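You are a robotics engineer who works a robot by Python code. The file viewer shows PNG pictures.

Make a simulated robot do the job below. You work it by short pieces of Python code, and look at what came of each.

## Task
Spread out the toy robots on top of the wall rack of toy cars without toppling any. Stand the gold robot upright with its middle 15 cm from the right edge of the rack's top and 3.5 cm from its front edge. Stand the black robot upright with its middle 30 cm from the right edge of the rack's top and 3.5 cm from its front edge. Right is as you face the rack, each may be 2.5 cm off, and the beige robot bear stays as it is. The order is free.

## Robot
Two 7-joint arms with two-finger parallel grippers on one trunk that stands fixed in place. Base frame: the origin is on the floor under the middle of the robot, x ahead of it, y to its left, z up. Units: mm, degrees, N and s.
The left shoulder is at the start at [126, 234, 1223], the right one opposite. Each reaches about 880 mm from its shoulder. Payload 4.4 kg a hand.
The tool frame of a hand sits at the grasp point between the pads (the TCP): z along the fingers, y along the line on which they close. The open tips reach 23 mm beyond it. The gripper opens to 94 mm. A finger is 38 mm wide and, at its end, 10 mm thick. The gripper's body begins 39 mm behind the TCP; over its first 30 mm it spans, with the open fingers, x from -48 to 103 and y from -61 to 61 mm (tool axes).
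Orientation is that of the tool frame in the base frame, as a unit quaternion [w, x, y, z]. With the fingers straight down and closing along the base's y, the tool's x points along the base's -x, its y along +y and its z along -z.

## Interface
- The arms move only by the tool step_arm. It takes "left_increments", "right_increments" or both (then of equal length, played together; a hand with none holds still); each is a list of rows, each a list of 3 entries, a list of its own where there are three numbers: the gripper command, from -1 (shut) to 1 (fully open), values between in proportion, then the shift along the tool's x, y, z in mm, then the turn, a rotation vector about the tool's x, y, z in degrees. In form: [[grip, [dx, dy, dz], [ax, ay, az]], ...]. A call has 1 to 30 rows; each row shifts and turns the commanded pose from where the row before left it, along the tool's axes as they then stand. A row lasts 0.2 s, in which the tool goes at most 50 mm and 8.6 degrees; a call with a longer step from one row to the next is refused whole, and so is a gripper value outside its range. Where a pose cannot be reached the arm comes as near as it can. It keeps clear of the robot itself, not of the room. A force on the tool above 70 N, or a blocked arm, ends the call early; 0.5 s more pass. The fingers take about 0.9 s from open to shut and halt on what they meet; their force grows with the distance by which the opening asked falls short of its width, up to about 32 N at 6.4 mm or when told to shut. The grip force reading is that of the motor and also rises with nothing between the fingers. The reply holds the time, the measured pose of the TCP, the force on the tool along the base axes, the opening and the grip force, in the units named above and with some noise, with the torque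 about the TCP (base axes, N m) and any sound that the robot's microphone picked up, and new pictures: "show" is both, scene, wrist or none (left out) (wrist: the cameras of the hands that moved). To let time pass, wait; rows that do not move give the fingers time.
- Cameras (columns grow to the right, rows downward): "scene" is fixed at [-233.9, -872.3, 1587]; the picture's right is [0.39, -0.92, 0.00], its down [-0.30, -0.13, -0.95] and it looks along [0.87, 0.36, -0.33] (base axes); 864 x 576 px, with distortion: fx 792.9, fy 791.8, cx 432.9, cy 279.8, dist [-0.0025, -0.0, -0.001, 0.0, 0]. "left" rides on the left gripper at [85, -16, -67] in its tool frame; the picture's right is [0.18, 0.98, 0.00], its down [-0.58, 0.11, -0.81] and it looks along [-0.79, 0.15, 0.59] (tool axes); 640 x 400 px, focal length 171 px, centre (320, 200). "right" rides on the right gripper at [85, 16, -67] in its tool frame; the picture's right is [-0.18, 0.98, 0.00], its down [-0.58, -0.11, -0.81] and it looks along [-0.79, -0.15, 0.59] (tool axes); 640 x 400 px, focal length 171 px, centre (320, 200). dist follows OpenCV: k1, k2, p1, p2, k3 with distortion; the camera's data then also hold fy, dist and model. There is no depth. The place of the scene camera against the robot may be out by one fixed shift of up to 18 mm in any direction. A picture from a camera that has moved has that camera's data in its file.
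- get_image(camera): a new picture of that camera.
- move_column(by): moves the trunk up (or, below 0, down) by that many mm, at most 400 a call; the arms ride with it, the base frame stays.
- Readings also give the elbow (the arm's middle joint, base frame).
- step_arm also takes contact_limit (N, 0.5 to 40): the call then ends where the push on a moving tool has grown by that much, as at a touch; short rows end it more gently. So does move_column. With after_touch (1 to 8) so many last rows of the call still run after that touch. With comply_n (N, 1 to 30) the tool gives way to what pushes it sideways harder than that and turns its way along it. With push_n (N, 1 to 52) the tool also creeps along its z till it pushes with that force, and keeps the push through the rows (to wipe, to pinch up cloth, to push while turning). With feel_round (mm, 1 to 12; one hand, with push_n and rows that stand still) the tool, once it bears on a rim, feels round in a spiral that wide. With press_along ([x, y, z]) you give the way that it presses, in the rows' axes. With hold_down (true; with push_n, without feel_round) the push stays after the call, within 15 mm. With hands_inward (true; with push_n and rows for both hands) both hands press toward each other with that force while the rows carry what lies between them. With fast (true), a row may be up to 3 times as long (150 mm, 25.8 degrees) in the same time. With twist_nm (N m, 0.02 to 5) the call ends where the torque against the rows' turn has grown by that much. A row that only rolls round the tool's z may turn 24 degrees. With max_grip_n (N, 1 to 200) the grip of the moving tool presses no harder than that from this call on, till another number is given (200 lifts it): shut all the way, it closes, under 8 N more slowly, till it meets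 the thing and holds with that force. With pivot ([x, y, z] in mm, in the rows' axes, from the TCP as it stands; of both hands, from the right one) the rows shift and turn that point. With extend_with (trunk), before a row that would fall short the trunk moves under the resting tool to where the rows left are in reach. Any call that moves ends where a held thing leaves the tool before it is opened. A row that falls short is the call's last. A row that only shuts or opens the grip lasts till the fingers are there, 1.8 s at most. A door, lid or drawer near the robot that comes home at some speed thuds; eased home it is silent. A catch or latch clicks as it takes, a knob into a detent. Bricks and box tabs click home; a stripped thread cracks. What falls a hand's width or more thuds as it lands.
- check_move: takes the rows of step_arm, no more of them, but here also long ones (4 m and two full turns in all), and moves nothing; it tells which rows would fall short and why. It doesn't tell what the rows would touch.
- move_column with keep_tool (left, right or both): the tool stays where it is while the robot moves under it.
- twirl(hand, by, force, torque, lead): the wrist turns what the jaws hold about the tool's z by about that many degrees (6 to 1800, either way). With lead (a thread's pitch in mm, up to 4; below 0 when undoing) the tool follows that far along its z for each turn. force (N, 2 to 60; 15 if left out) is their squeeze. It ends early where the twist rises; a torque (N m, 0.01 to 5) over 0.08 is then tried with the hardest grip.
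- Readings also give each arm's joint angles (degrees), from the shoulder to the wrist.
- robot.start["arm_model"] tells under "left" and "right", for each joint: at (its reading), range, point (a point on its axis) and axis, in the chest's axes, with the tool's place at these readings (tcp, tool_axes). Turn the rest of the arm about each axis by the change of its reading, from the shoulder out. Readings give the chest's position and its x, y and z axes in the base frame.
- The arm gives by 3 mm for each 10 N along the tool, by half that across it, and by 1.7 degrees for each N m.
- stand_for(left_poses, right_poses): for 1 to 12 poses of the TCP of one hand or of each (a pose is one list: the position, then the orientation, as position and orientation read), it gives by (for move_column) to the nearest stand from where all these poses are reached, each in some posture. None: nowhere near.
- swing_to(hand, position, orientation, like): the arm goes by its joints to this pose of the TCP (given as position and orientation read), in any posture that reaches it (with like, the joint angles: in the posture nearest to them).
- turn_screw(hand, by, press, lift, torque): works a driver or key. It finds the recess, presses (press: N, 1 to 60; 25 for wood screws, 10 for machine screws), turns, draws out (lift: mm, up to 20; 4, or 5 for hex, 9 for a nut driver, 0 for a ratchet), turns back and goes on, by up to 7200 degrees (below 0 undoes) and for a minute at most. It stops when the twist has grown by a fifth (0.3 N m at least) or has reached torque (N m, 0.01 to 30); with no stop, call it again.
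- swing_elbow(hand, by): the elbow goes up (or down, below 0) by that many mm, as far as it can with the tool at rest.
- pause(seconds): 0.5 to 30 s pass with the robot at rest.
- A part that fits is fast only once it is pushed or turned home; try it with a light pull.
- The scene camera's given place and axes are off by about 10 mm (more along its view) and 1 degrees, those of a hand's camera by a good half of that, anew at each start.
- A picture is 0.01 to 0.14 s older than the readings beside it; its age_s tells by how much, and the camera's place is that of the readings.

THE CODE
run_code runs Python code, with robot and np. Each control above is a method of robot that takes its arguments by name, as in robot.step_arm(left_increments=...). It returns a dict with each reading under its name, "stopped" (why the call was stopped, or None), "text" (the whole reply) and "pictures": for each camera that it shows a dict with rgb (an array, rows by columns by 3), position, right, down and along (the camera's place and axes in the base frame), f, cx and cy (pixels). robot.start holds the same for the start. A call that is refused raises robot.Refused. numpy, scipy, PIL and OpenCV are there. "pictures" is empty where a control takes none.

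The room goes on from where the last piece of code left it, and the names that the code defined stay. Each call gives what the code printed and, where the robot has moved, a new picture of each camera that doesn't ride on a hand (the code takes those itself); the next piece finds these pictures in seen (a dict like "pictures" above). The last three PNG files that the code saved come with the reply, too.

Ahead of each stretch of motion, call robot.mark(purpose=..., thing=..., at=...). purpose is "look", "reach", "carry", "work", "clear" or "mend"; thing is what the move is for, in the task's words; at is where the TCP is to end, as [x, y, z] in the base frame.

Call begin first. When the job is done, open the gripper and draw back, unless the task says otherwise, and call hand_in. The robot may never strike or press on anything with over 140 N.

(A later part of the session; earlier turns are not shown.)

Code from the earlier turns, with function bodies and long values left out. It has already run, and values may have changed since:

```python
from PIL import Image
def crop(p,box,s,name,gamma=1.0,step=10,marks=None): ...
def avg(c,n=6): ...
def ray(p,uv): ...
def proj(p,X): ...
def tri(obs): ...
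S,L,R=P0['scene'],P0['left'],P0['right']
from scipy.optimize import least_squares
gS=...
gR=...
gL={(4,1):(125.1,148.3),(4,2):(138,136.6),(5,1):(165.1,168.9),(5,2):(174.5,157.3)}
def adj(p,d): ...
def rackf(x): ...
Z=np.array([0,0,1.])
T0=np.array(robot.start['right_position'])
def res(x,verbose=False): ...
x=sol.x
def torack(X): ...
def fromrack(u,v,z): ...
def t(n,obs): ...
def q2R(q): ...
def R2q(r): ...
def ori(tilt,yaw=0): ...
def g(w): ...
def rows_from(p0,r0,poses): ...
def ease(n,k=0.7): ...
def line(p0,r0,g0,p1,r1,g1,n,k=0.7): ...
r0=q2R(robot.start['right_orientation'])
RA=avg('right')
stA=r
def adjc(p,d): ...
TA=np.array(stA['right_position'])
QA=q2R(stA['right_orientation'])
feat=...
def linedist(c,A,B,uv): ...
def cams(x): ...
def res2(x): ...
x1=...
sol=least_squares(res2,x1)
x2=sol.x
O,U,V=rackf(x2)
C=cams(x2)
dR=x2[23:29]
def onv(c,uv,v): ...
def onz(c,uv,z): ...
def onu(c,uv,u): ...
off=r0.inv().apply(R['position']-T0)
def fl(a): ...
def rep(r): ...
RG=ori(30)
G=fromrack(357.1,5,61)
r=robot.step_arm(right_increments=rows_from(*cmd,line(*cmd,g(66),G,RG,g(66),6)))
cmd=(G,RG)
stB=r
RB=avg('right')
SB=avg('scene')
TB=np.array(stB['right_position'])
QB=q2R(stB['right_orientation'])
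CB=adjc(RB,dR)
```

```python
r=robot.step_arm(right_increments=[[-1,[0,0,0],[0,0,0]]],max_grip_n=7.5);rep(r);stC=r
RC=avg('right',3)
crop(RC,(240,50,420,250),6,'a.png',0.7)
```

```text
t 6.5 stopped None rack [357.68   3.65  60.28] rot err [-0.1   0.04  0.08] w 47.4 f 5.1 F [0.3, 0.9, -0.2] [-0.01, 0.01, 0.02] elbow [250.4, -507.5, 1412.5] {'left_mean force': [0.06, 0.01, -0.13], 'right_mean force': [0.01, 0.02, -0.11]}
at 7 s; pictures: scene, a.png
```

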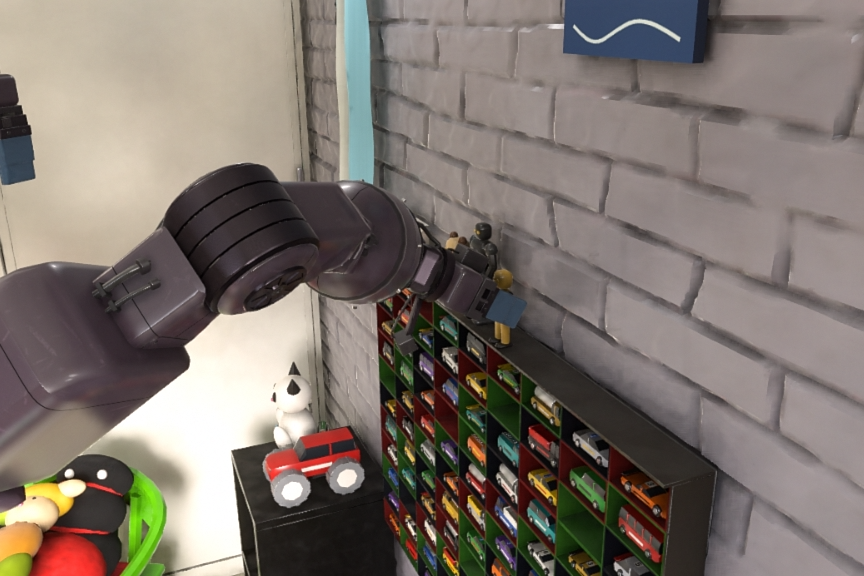

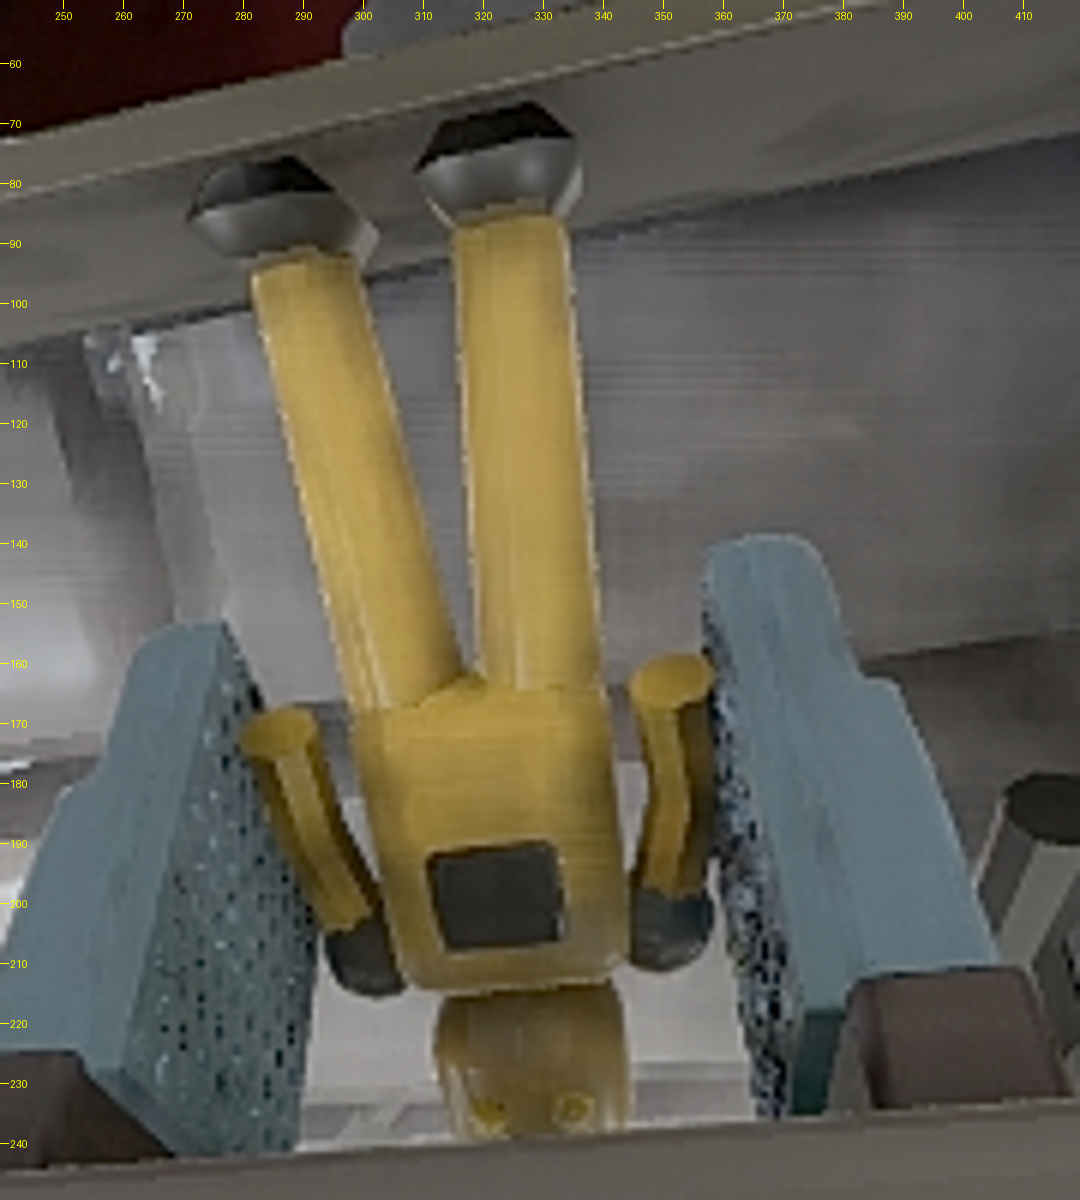

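```python
def bez(P,n,k=0.7):
    from math import comb
    P=np.array(P,float);m=len(P)-1;ss=np.linspace(0,1,400)
    B=np.array([sum(comb(m,i)*s**i*(1-s)**(m-i)*P[i] for i in range(m+1)) for s in ss])
    Ls=np.r_[0,np.cumsum(np.linalg.norm(np.diff(B,axis=0),axis=1))];Ls/=Ls[-1]
    return [np.array([np.interp(s,Ls,B[:,j]) for j in range(3)]) for s in ease(n,k)]
Gp=fromrack(150,25.3,61)
robot.mark(purpose="carry",thing="gold robot",at=fl(Gp))
pts=bez([(357.1,5,61),(357.1,5,88),(340,8,84),(170,25.3,86),(150,25.3,69)],10,0.9);print(np.array(pts))
poses=[(fromrack(*p),RG,-1) for p in pts]
r=robot.step_arm(right_increments=rows_from(*cmd,poses),max_grip_n=10);cmd=(poses[-1][0],RG);rep(r);stD=r
RD=avg('right');SD=avg('scene')
Image.fromarray(RD['rgb'][::-1,::-1]).resize((1280,800),Image.BICUBIC).save('a.png')
crop(SD,(520,290,730,500),5,'b.png',0.7,marks=[proj(C['S'],fromrack(150,35,z)) for z in (0,8,99)])
crop(RD,(240,50,420,250),6,'c.png',0.7)
```

```text
[[356.13   5.14  68.68]
 [343.02   6.77  78.71]
 [318.98   9.47  82.2 ]
 [289.92  12.58  83.13]
 [258.45  15.81  82.74]
 [227.    18.91  81.4 ]
 [197.96  21.64  79.24]
 [173.76  23.75  76.23]
 [156.93  25.01  72.41]
 [150.    25.3   69.  ]]
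t 9.0 stopped None rack [149.29  25.2   66.98] rot err [-0.24  0.05  0.04] w 47.3 f 8.3 F [0.2, -0.4, -0.3] [-0.01, 0.0, -0.03] elbow [114.8, -619.0, 1201.0] {}
at 9 s; pictures: scene, a.png, b.png, c.png
```

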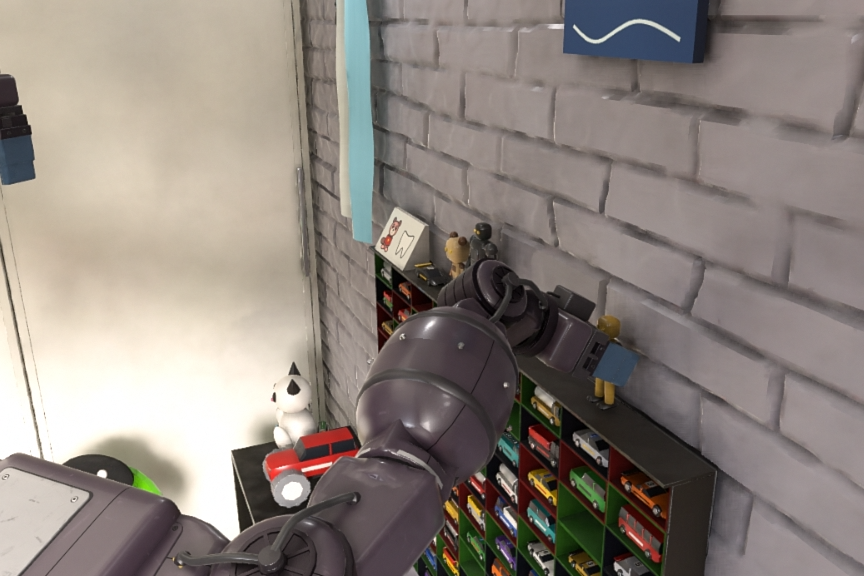

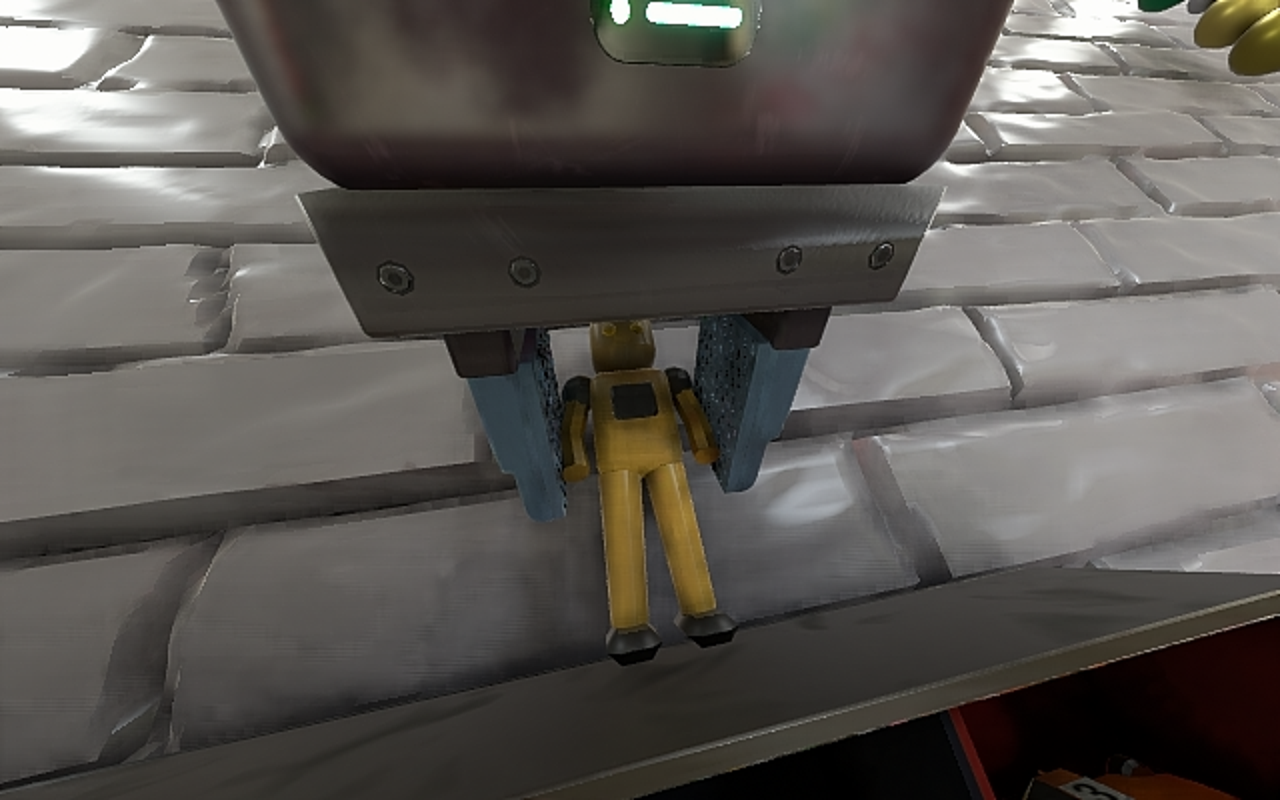

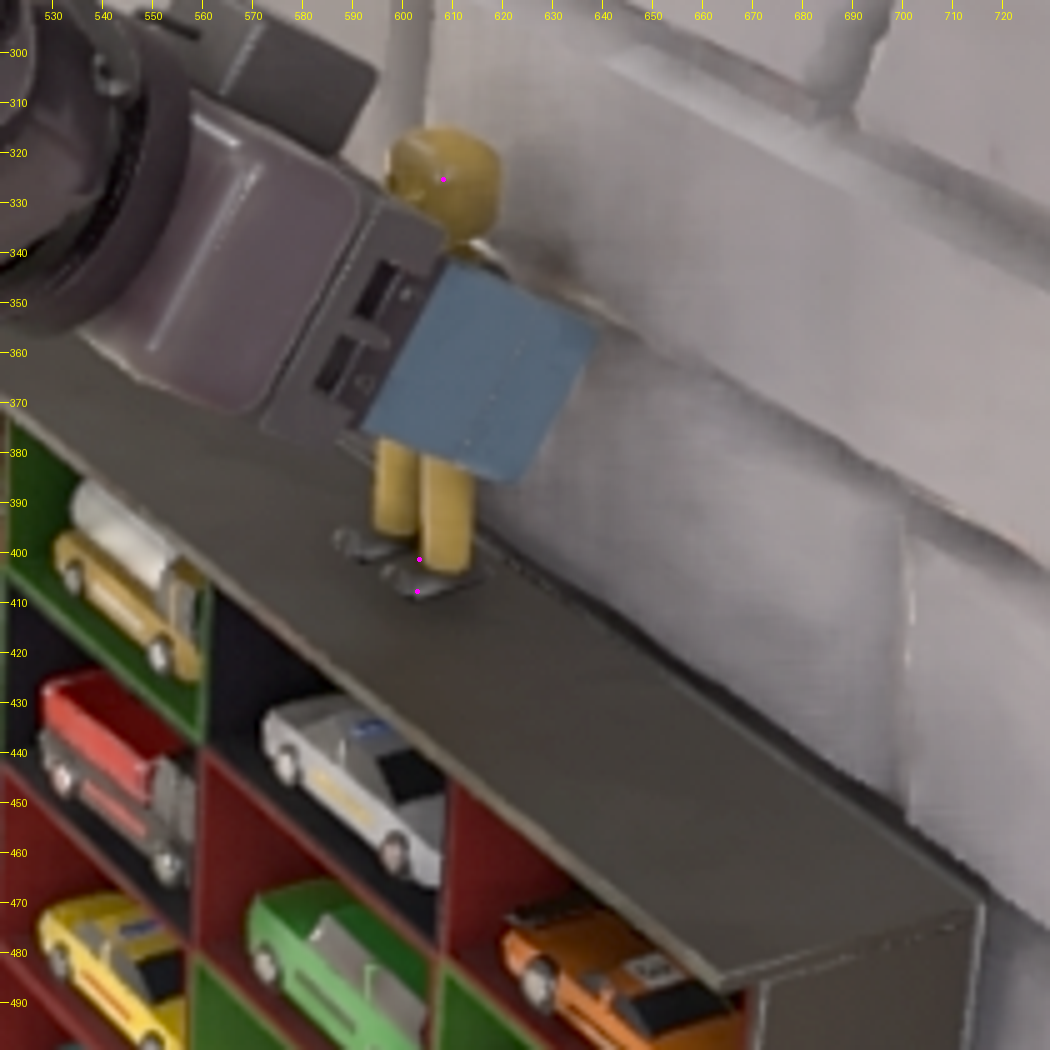

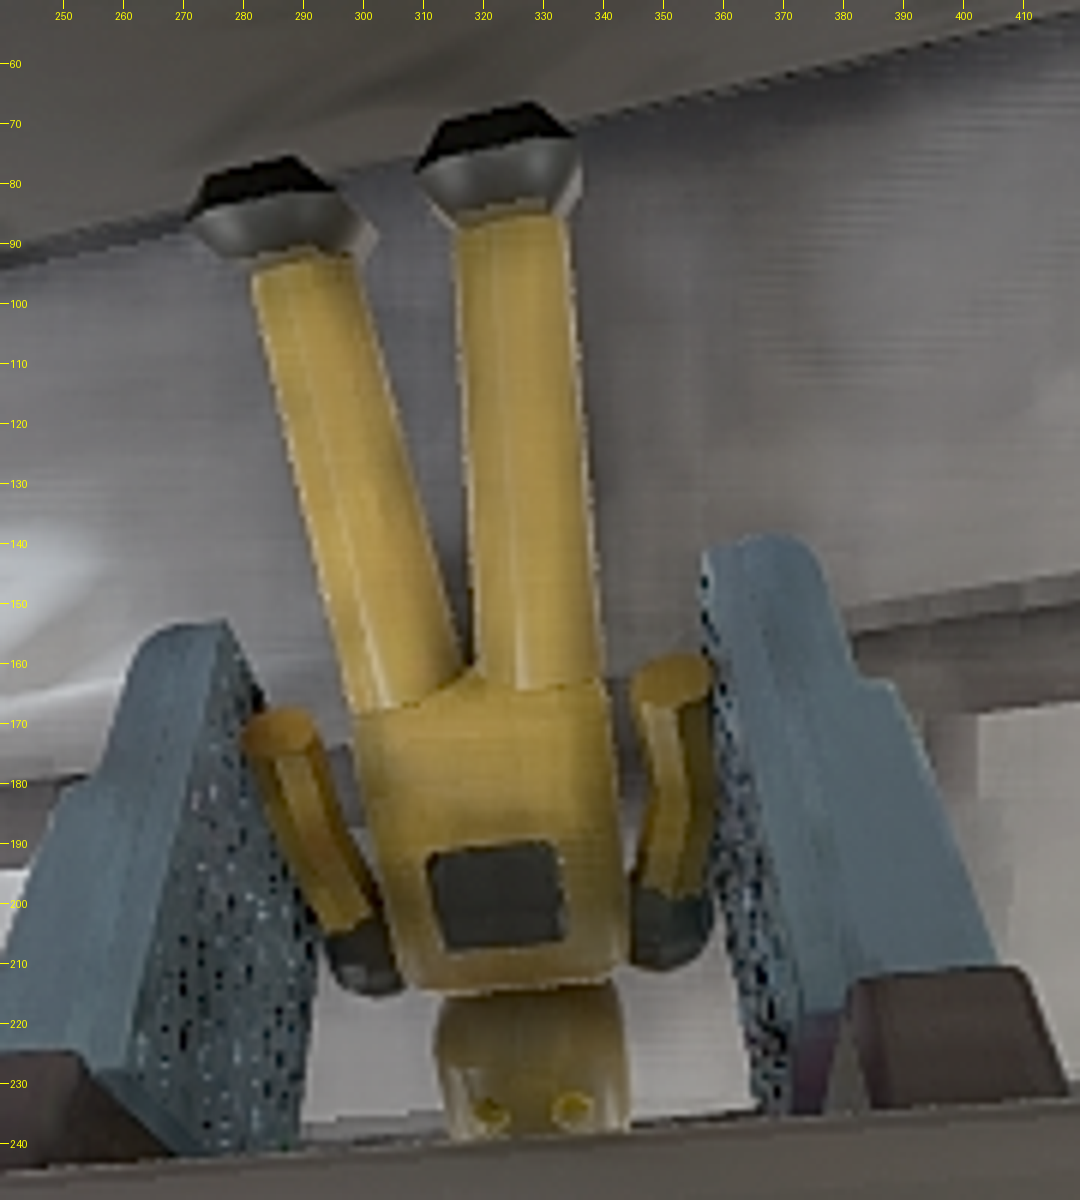

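```python
def down(steps,lim=1.5):
    d=RG.inv().apply([0,0,-1.])
    return robot.step_arm(right_increments=[[-1,fl(d*s),[0,0,0]] for s in steps],contact_limit=lim)
r=down([2.5,2,1.2,0.8,0.7,0.7,0.7,0.7]);rep(r);print(r['text'][:300]);stE=r
RE=avg('right',3);SE=avg('scene',3)
crop(SE,(520,290,730,500),5,'b.png',0.7,marks=[proj(C['S'],fromrack(150,35,z)) for z in (0,91.3)])
crop(RE,(240,50,420,250),6,'c.png',0.7)
```

```text
t 11.2 stopped stopped in row 8 (right hand): the force on the tool changed by as much as was asked; the commanded pose now lies on the row's line, as far along as the tool got rack [149.56  23.64  60.58] rot err [-0.24  0.05  0.04] w 47.3 f 8.4 F [0.4, -0.3, -0.6] [0.02, 0.0, -0.02] elbow [115.3, -619.5, 1198.9] {}
t: 11.2
left_position: [383.4, -62.9, 1430.1]
left_orientation: [0.0, 0.0, 1.0, -0.002]
left_contact_force: [-0.3, 0.9, 0.0]
left_ft_torque: [0.02, 0.0, -0.04]
left_grip_width: 93.9
left_finger_force: 0.1
left_joint angles: [130.4, 33.6, -48.0, 93.8, -53.3, 114.6, -74.6]
left_elbow: [439.9, 241.0, 1
at 11 s; pictures: scene, b.png, c.png
```

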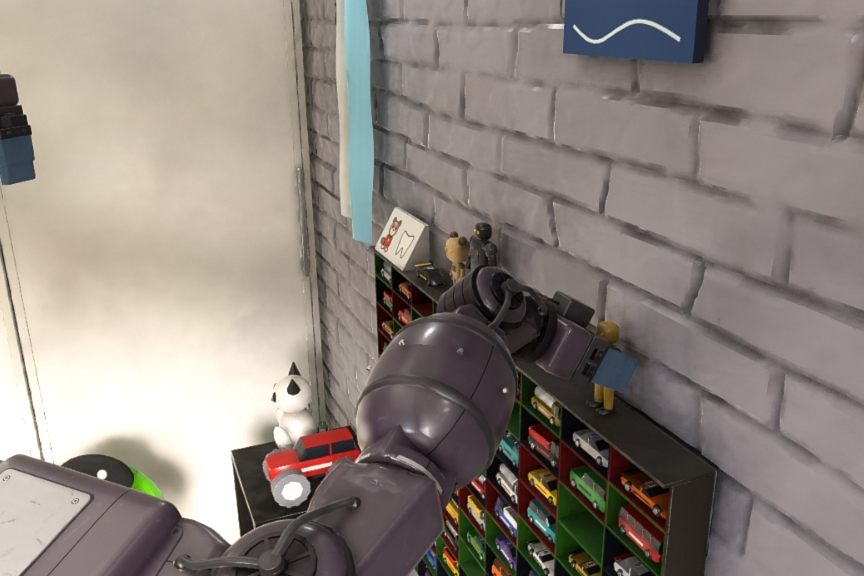

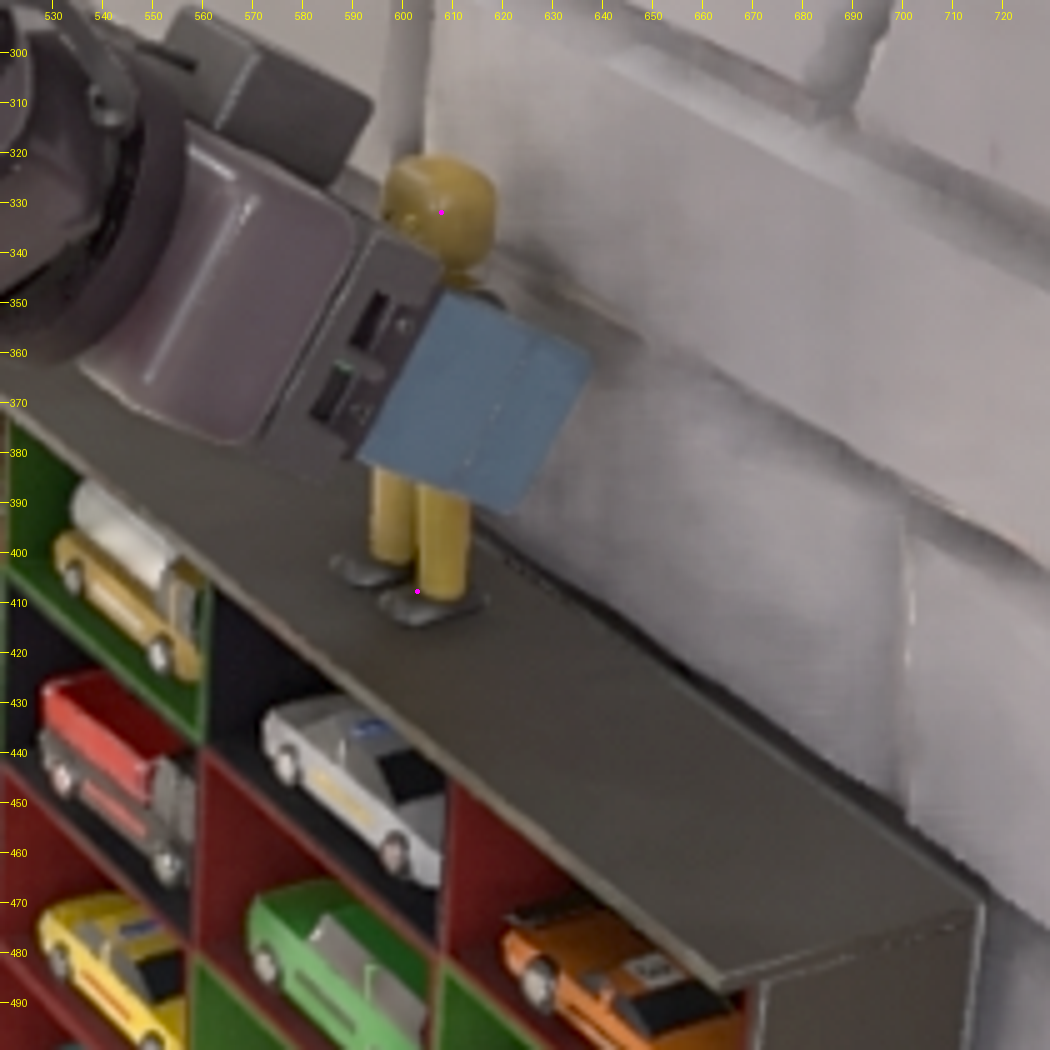

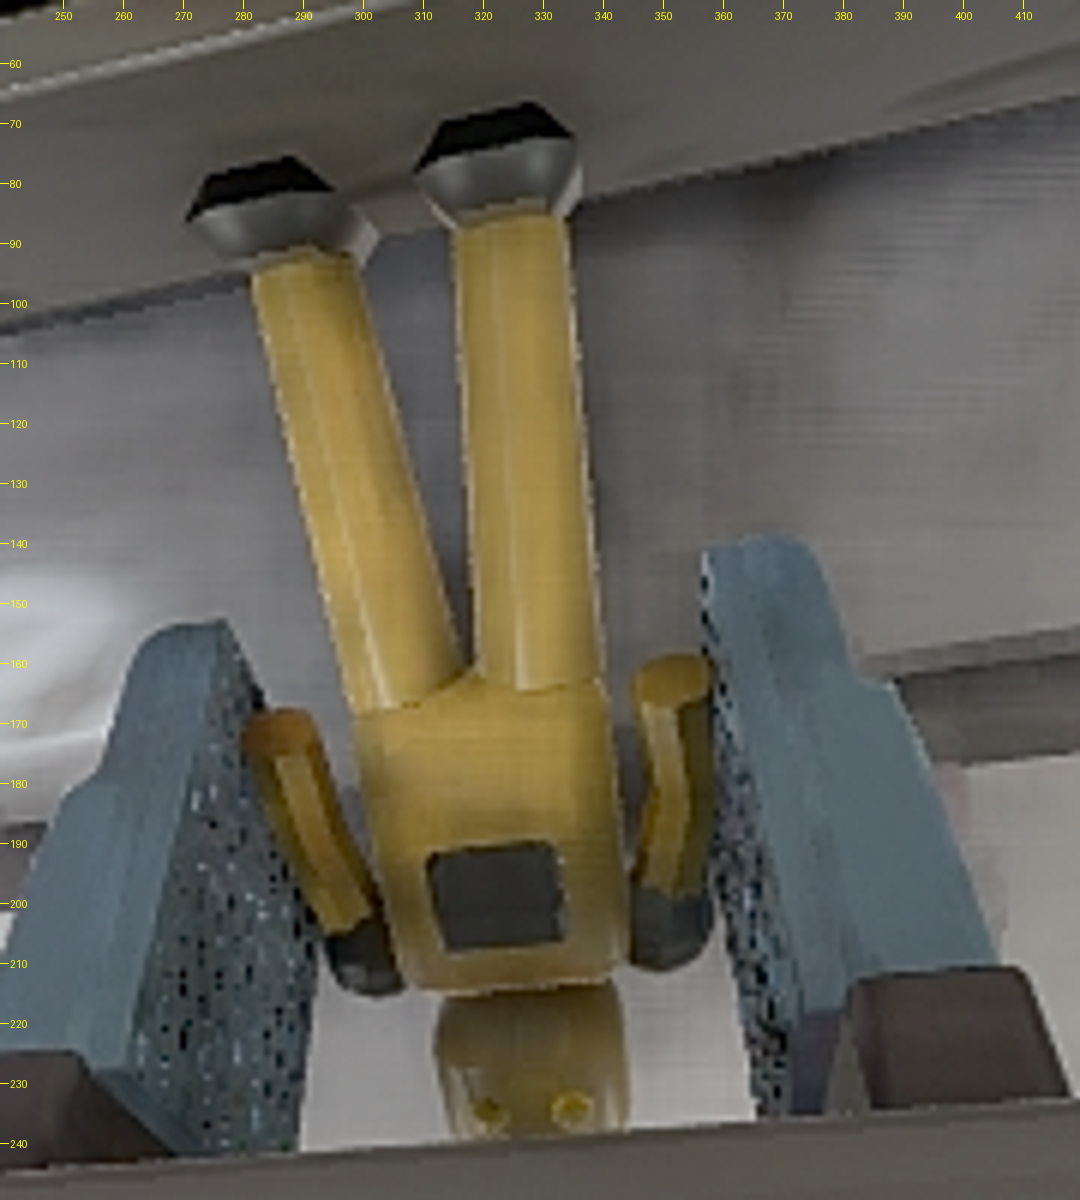

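```python
robot.mark(purpose="clear",thing="gold robot",at=fl(fromrack(150,-25,90)))
r=robot.step_arm(right_increments=[[g(52),[0,0,0],[0,0,0]],[g(66),[0,0,0],[0,0,0]]]);rep(r);stF=r
RF=avg('right',3);SF=avg('scene',3)
crop(SF,(520,290,730,500),5,'b.png',0.7,marks=[proj(C['S'],fromrack(150,35,z)) for z in (0,91.3)])
crop(RF,(240,50,420,250),6,'c.png',0.7)
for n,uv,v in (('ear edge',(493.5,135),31),('head edge',(497.5,120),38),('bear elbow',(513,69),31),('black handL edge',(478.5,104),21),('black shL',(461,154),28),('black handR edge',(387,118),25)): print(n,onv(C['A'],uv,v))
```

```text
t 11.9 stopped None rack [148.51  24.43  61.08] rot err [-0.24  0.05  0.04] w 66.2 f 0.0 F [0.0, 0.4, 0.6] [0.0, -0.04, 0.04] elbow [115.3, -619.5, 1198.9] {'left_mean force': [-0.08, -0.23, 0.51], 'right_mean force': [0.08, 0.09, -0.1]}
ear edge [508.63  31.    97.57]
head edge [514.48  38.    85.65]
bear elbow [511.82  31.    47.4 ]
black handL edge [484.19  21.    68.74]
black shL [481.54  28.   110.58]
black handR edge [412.24  25.    67.51]
at 12 s; pictures: scene, b.png, c.png
```

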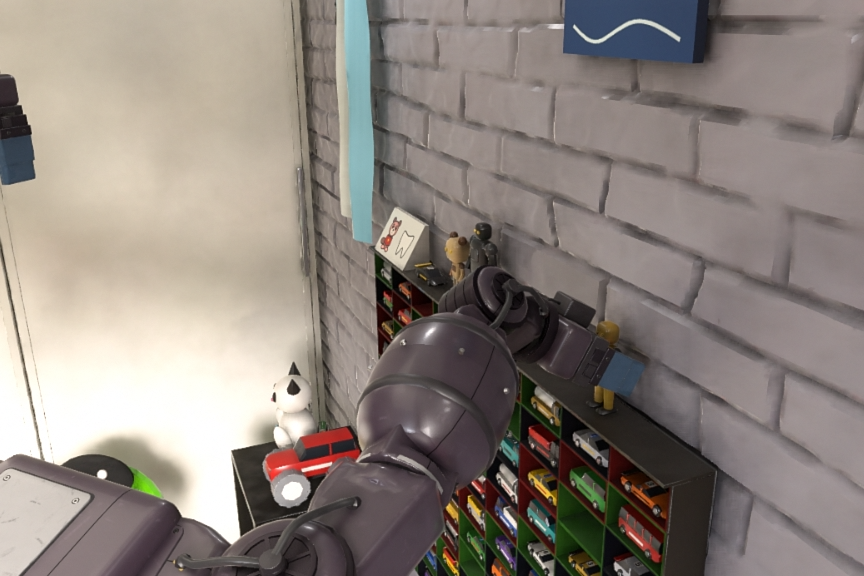

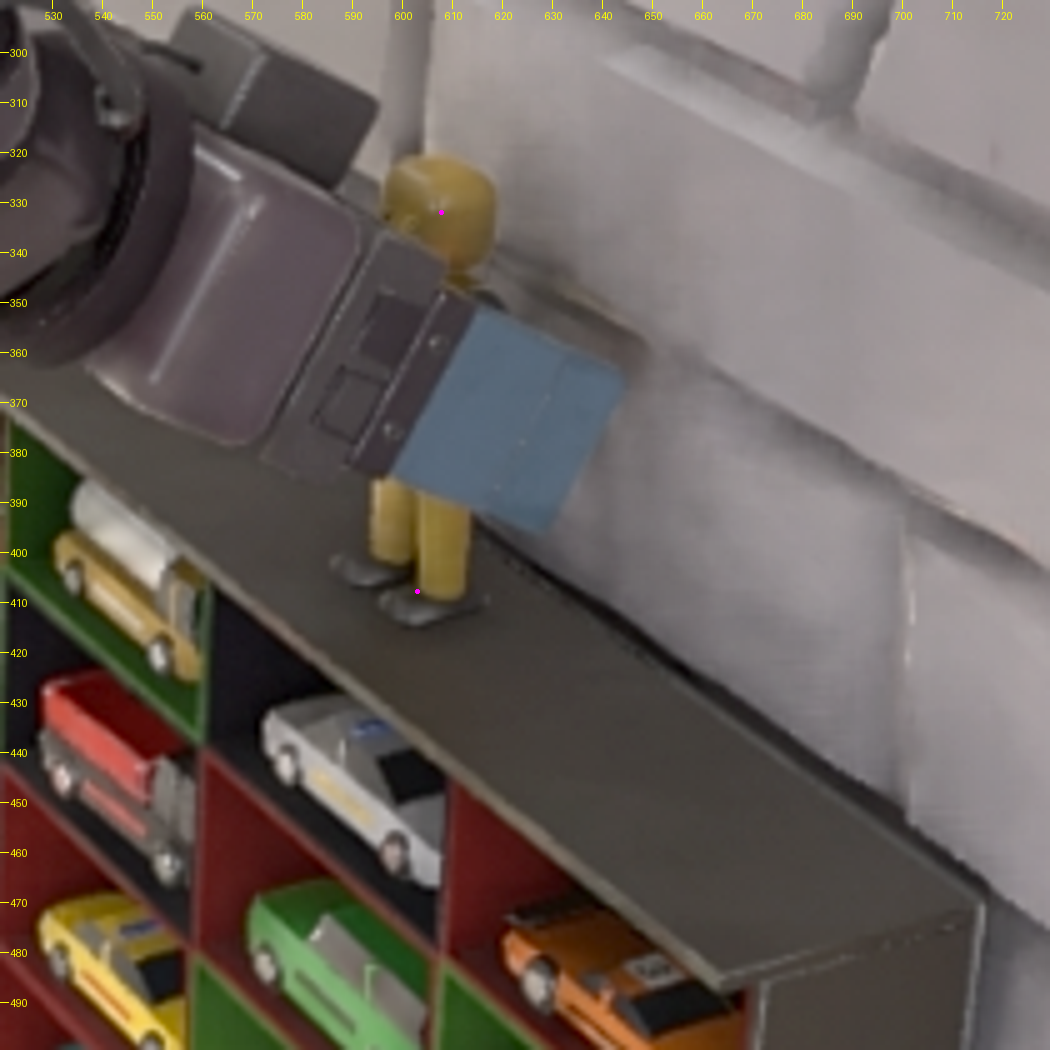

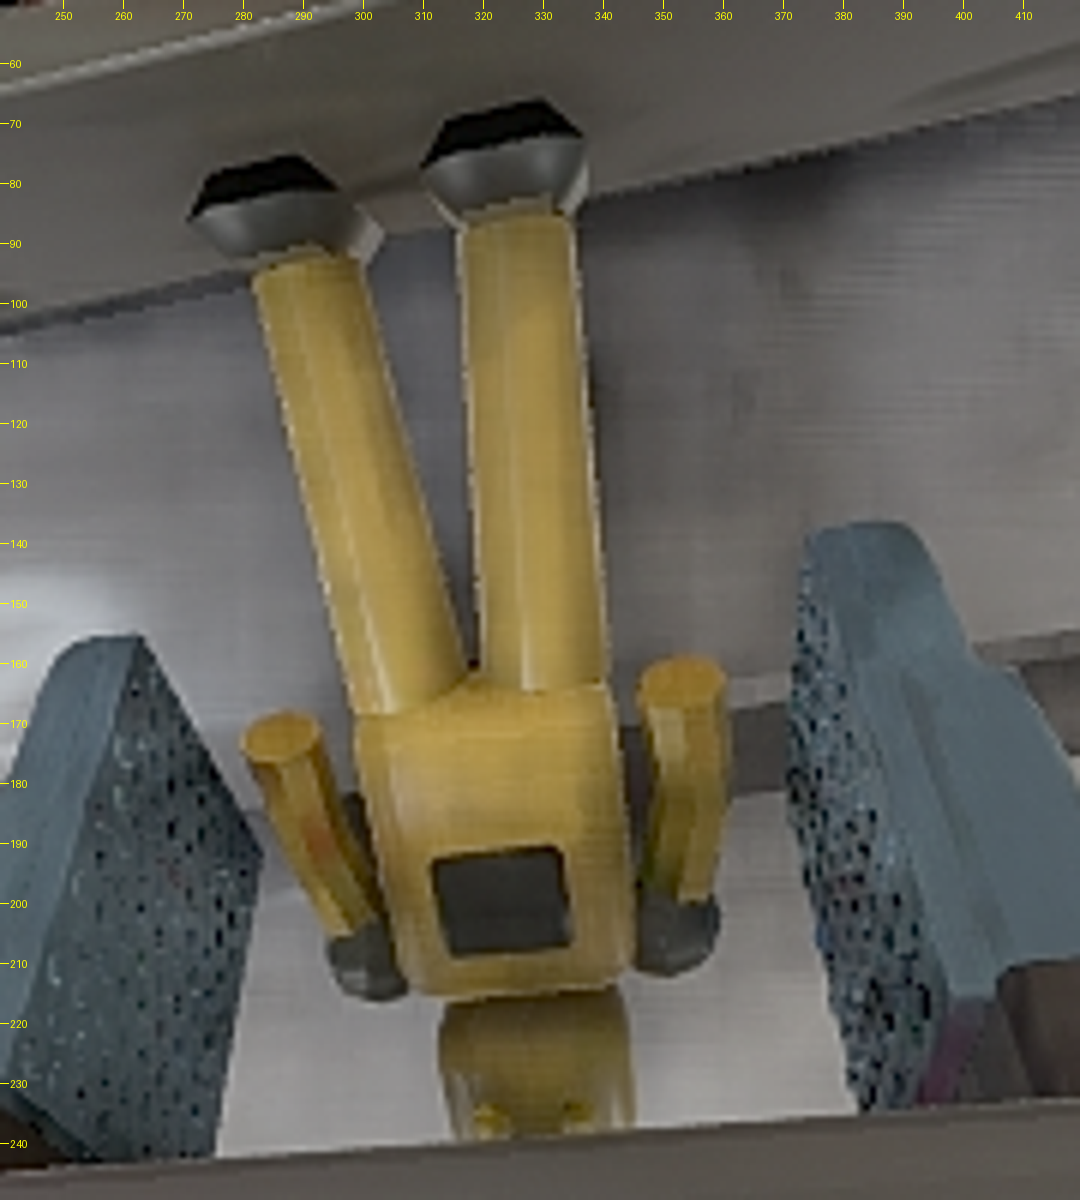

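```python
cmd=(fromrack(149.5,25.3,61.5),RG)
W=fromrack(150,-25,90)
r=robot.step_arm(right_increments=rows_from(*cmd,line(*cmd,g(66),W,RG,g(84),3,0.5)));cmd=(W,RG);rep(r)
GB=fromrack(448.5,21,87);preB=GB-RG.apply([0,0,62])
robot.mark(purpose="reach",thing="black robot",at=fl(GB))
pts=bez([torack(W),(230,-42,106),(400,-45,122),torack(preB)],10,0.8)
poses=[(fromrack(*p),RG,g(84)) for p in pts]
r=robot.step_arm(right_increments=rows_from(*cmd,poses));cmd=(preB,RG);rep(r);stG=r;print(torack(preB))
RGi=avg('right');SG=avg('scene')
Image.fromarray(RGi['rgb'][::-1,::-1]).resize((1280,800),Image.BICUBIC).save('a.png')
crop(RGi,(230,0,470,230),6,'c.png',0.65)
```

```text
t 13.0 stopped None rack [151.11 -26.99  88.38] rot err [-0.07 -0.02  0.12] w 84.4 f 0.1 F [-0.8, -0.1, -0.5] [0.0, 0.02, -0.03] elbow [94.0, -619.6, 1183.6] {}
t 15.5 stopped None rack [449.35 -34.52 118.28] rot err [-0.07 -0.02  0.12] w 84.4 f 0.0 F [0.1, -0.2, 0.7] [-0.02, 0.0, 0.0] elbow [286.9, -478.8, 1417.8] {}
[448.5  -32.69 118.  ]
at 16 s; pictures: scene, a.png, c.png
```

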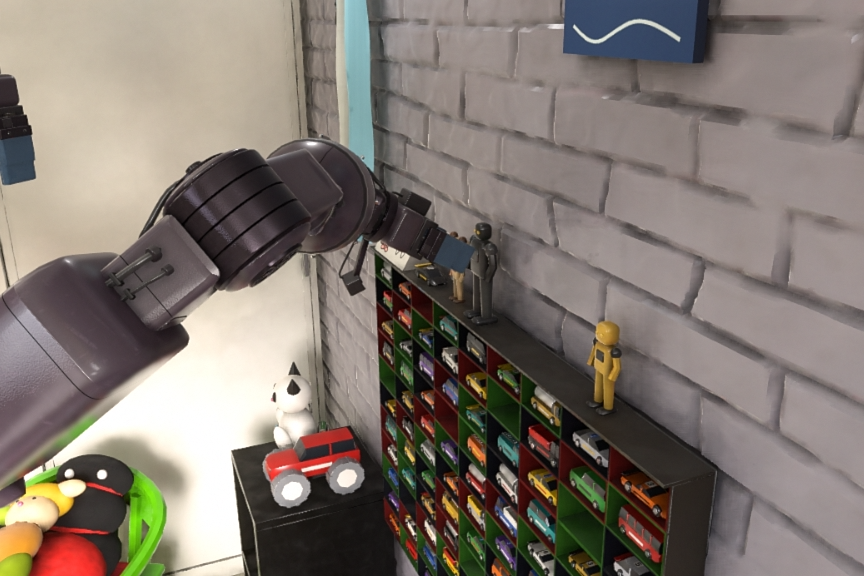

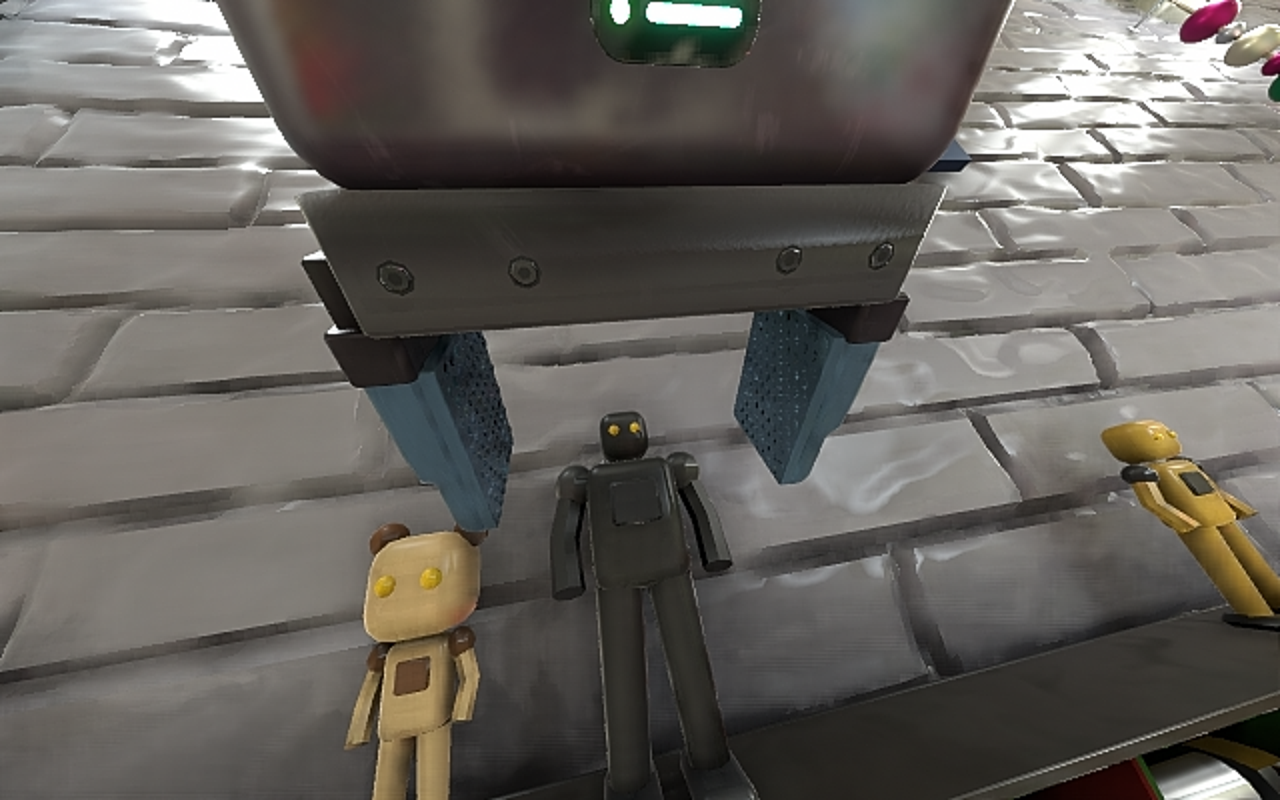

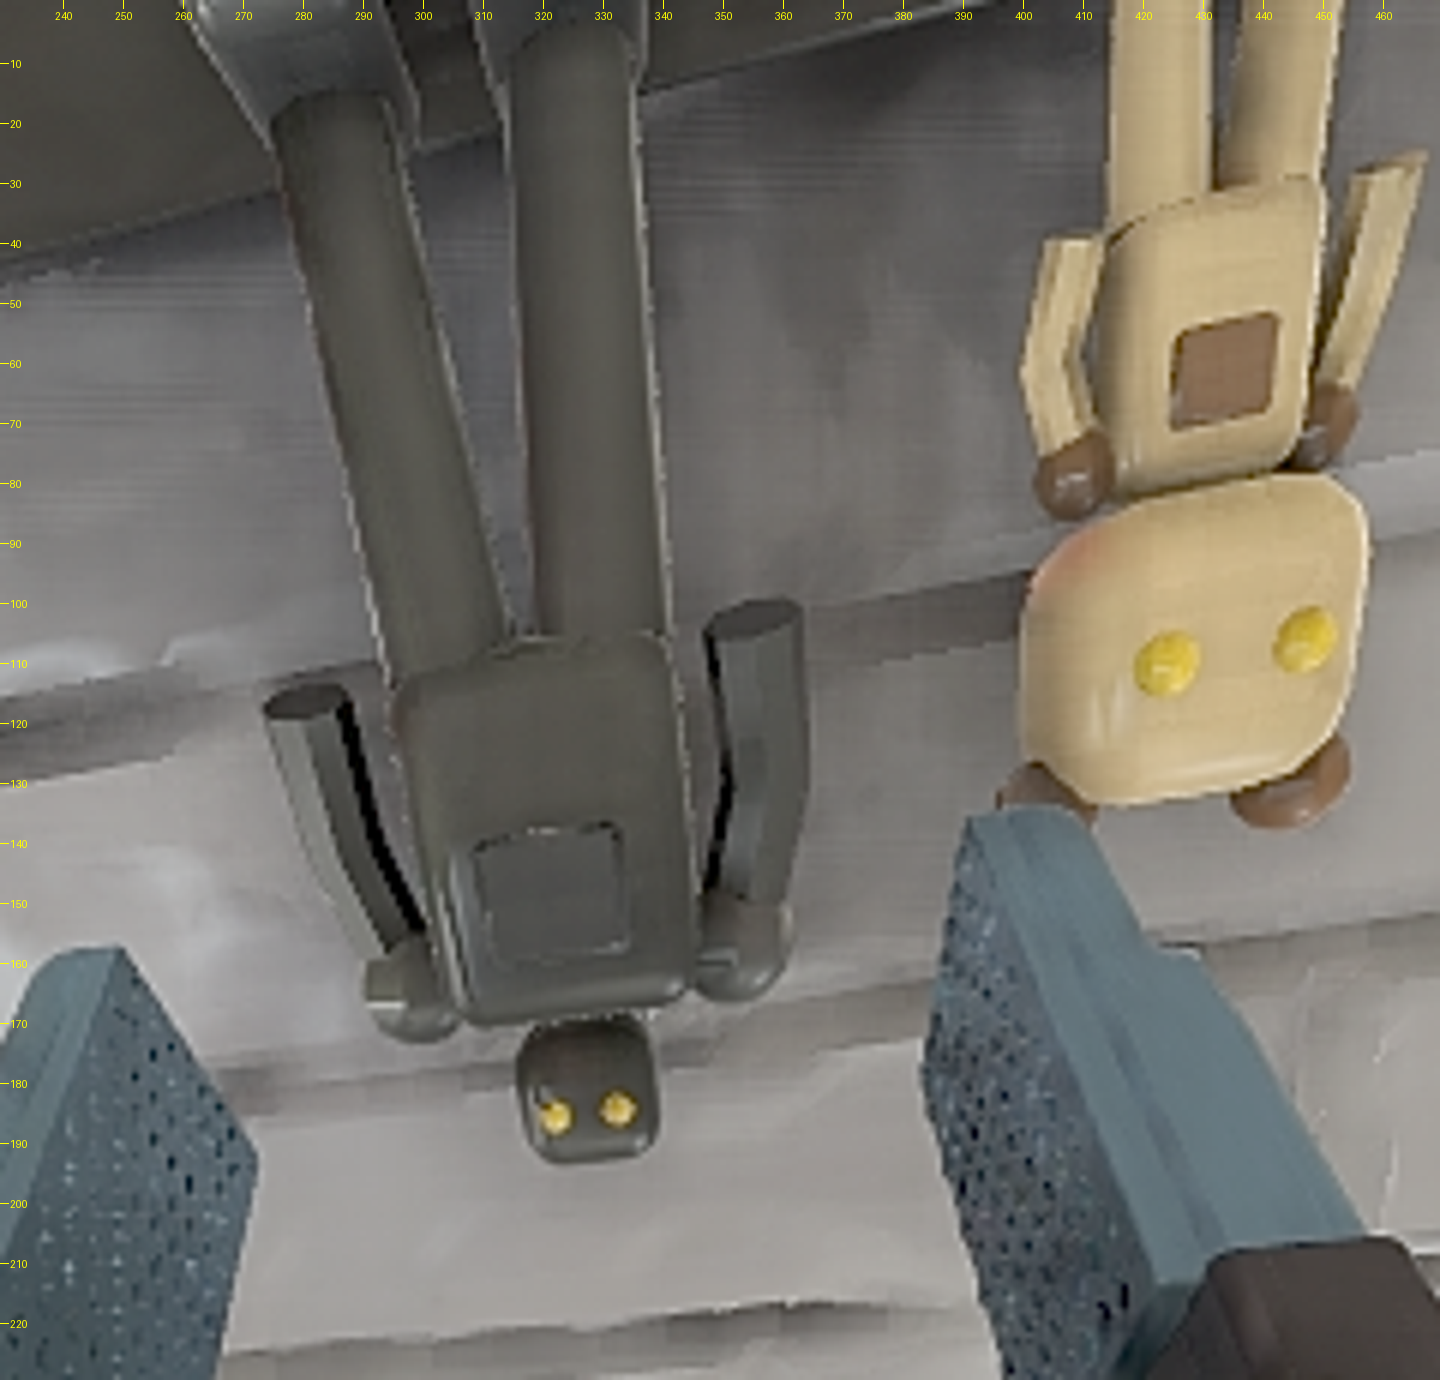

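```python
TG=np.array(stG['right_position']);QG=q2R(stG['right_orientation']);CG=adjc(RGi,dR)
print(QG.inv().apply(RGi['position']-TG))
for n,a,b,s in (('handR',(394,118),(280,116.5),None),('handL',(469.5,104.5),(355,102.5),None),('eyeR',(420.5,181.7),(322,185.6),(477.5,232)),('eyeL',(430.7,180.8),(332.6,184.3),(474.3,229.8)),('beareyeR',(538.8,112.3),(424,110),(450.2,251.2)),('beareyeL',(561.8,109),(447,106),(445.4,248.6))):
    X,e=tri([(C['A'],a),(CG,b)]+([(C['S'],s)] if s else []));print(n,torack(X),QG.inv().apply(X-TG),e)
for n,uv,v in (('handR',(273.3,118),23),('elbowR',(283,146),31),('handL',(363.3,101),23),('elbowL',(364.3,127),31),('ear',(395.5,134),33),('bearhead',(399.3,112),33),('bear elbow',(399.5,61),31)):
    X=fromrack(*onv(CG,uv,v));print(n,torack(X),QG.inv().apply(X-TG))
for d,uv in (((17.8,-42.2,21.8),(249.5,157.5)),((-17.8,-42.2,21.8),(272.5,192)),((17.8,42.2,21.8),(390.5,135.5)),((-17.8,42.2,21.8),(383,178))): print(proj(CG,TG+QG.apply(d))-uv)
def ontoolx(c,T,Q,uv,xx):
    o,d=ray(c,uv);o=Q.inv().apply(o-T);d=Q.inv().apply(d);return o+d*(xx-o[0])/d[0]
for uv in ((410,136),(421,157),(429,159),(457,205),(463,206),(477,233),(488,269)): print(uv,ontoolx(CG,TG,QG,uv,18.5))
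```

```text
[ 84.36  15.73 -68.29]
handR [417.91  24.05  69.18] [ 13.19 -31.56  75.23] [array([-0.2,  0.8]), array([-0.1, -0.9])]
handL [479.51  24.78  68.88] [13.21 30.03 76.1 ] [array([-0.5,  1.2]), array([ 0.1, -1.3])]
eyeR [443.64  20.72 132.08] [-39.57  -5.67  40.94] [array([0.1, 0.5]), array([-0.4, -1. ]), array([-0. , -0.3])]
eyeL [453.61  20.9  132.38] [-39.9    4.3   40.97] [array([0.4, 0.5]), array([-0.4, -0.6]), array([ 0.2, -0.1])]
beareyeR [526.64  16.09  82.48] [ 5.88 77.21 61.83] [array([0.2, 0.4]), array([-0.4, -1.1]), array([ 0. , -0.3])]
beareyeL [541.14  14.84  82.58] [ 6.45 91.7  60.72] [array([0.8, 0.3]), array([-0.6, -0.8]), array([ 0.1, -0.2])]
handR [412.26  23.    70.1 ] [ 12.91 -37.21  73.86]
elbowR [412.35  31.    93.64] [-11.48 -37.07  69.02]
handL [485.45  23.    69.88] [13.25 35.98 74.06]
elbowL [486.37  31.    88.77] [-7.1  36.94 71.55]
ear [512.53  33.    98.51] [-16.49  63.13  68.45]
bearhead [515.19  33.    81.82] [-2.02 65.75 76.79]
bear elbow [513.77  31.    47.92] [28.34 64.25 92.  ]
[-0.07 -2.17]
[-0.49 -1.59]
[-1.96 -1.33]
[-1.43 -0.47]
(410, 136) [18.5  51.83 16.45]
(421, 157) [18.5  51.84 -0.41]
(429, 159) [18.5  54.66 -2.41]
(457, 205) [ 18.5   55.41 -28.3 ]
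(463, 206) [ 18.5   57.15 -28.96]
(477, 233) [ 18.5   56.59 -39.74]
(488, 269) [ 18.5   54.03 -51.11]
at 16 s; pictures: none, as the robot has not moved
```

```python
GB=fromrack(448.1,22,86)
r=robot.step_arm(right_increments=rows_from(*cmd,line(*cmd,g(84),GB,RG,g(84),7)));cmd=(GB,RG);rep(r);stH=r
RH=avg('right');SH=avg('scene')
crop(RH,(220,20,500,250),5,'a.png',0.65)
crop(SH,(420,205,550,360),7,'b.png',0.7)
```

```text
t 17.2 stopped None rack [448.1   20.07  84.58] rot err [-0.07 -0.02  0.12] w 84.4 f 0.1 F [0.9, -0.2, 0.0] [0.0, 0.0, 0.01] elbow [316.5, -472.1, 1389.4] {}
at 17 s; pictures: scene, a.png, b.png
```

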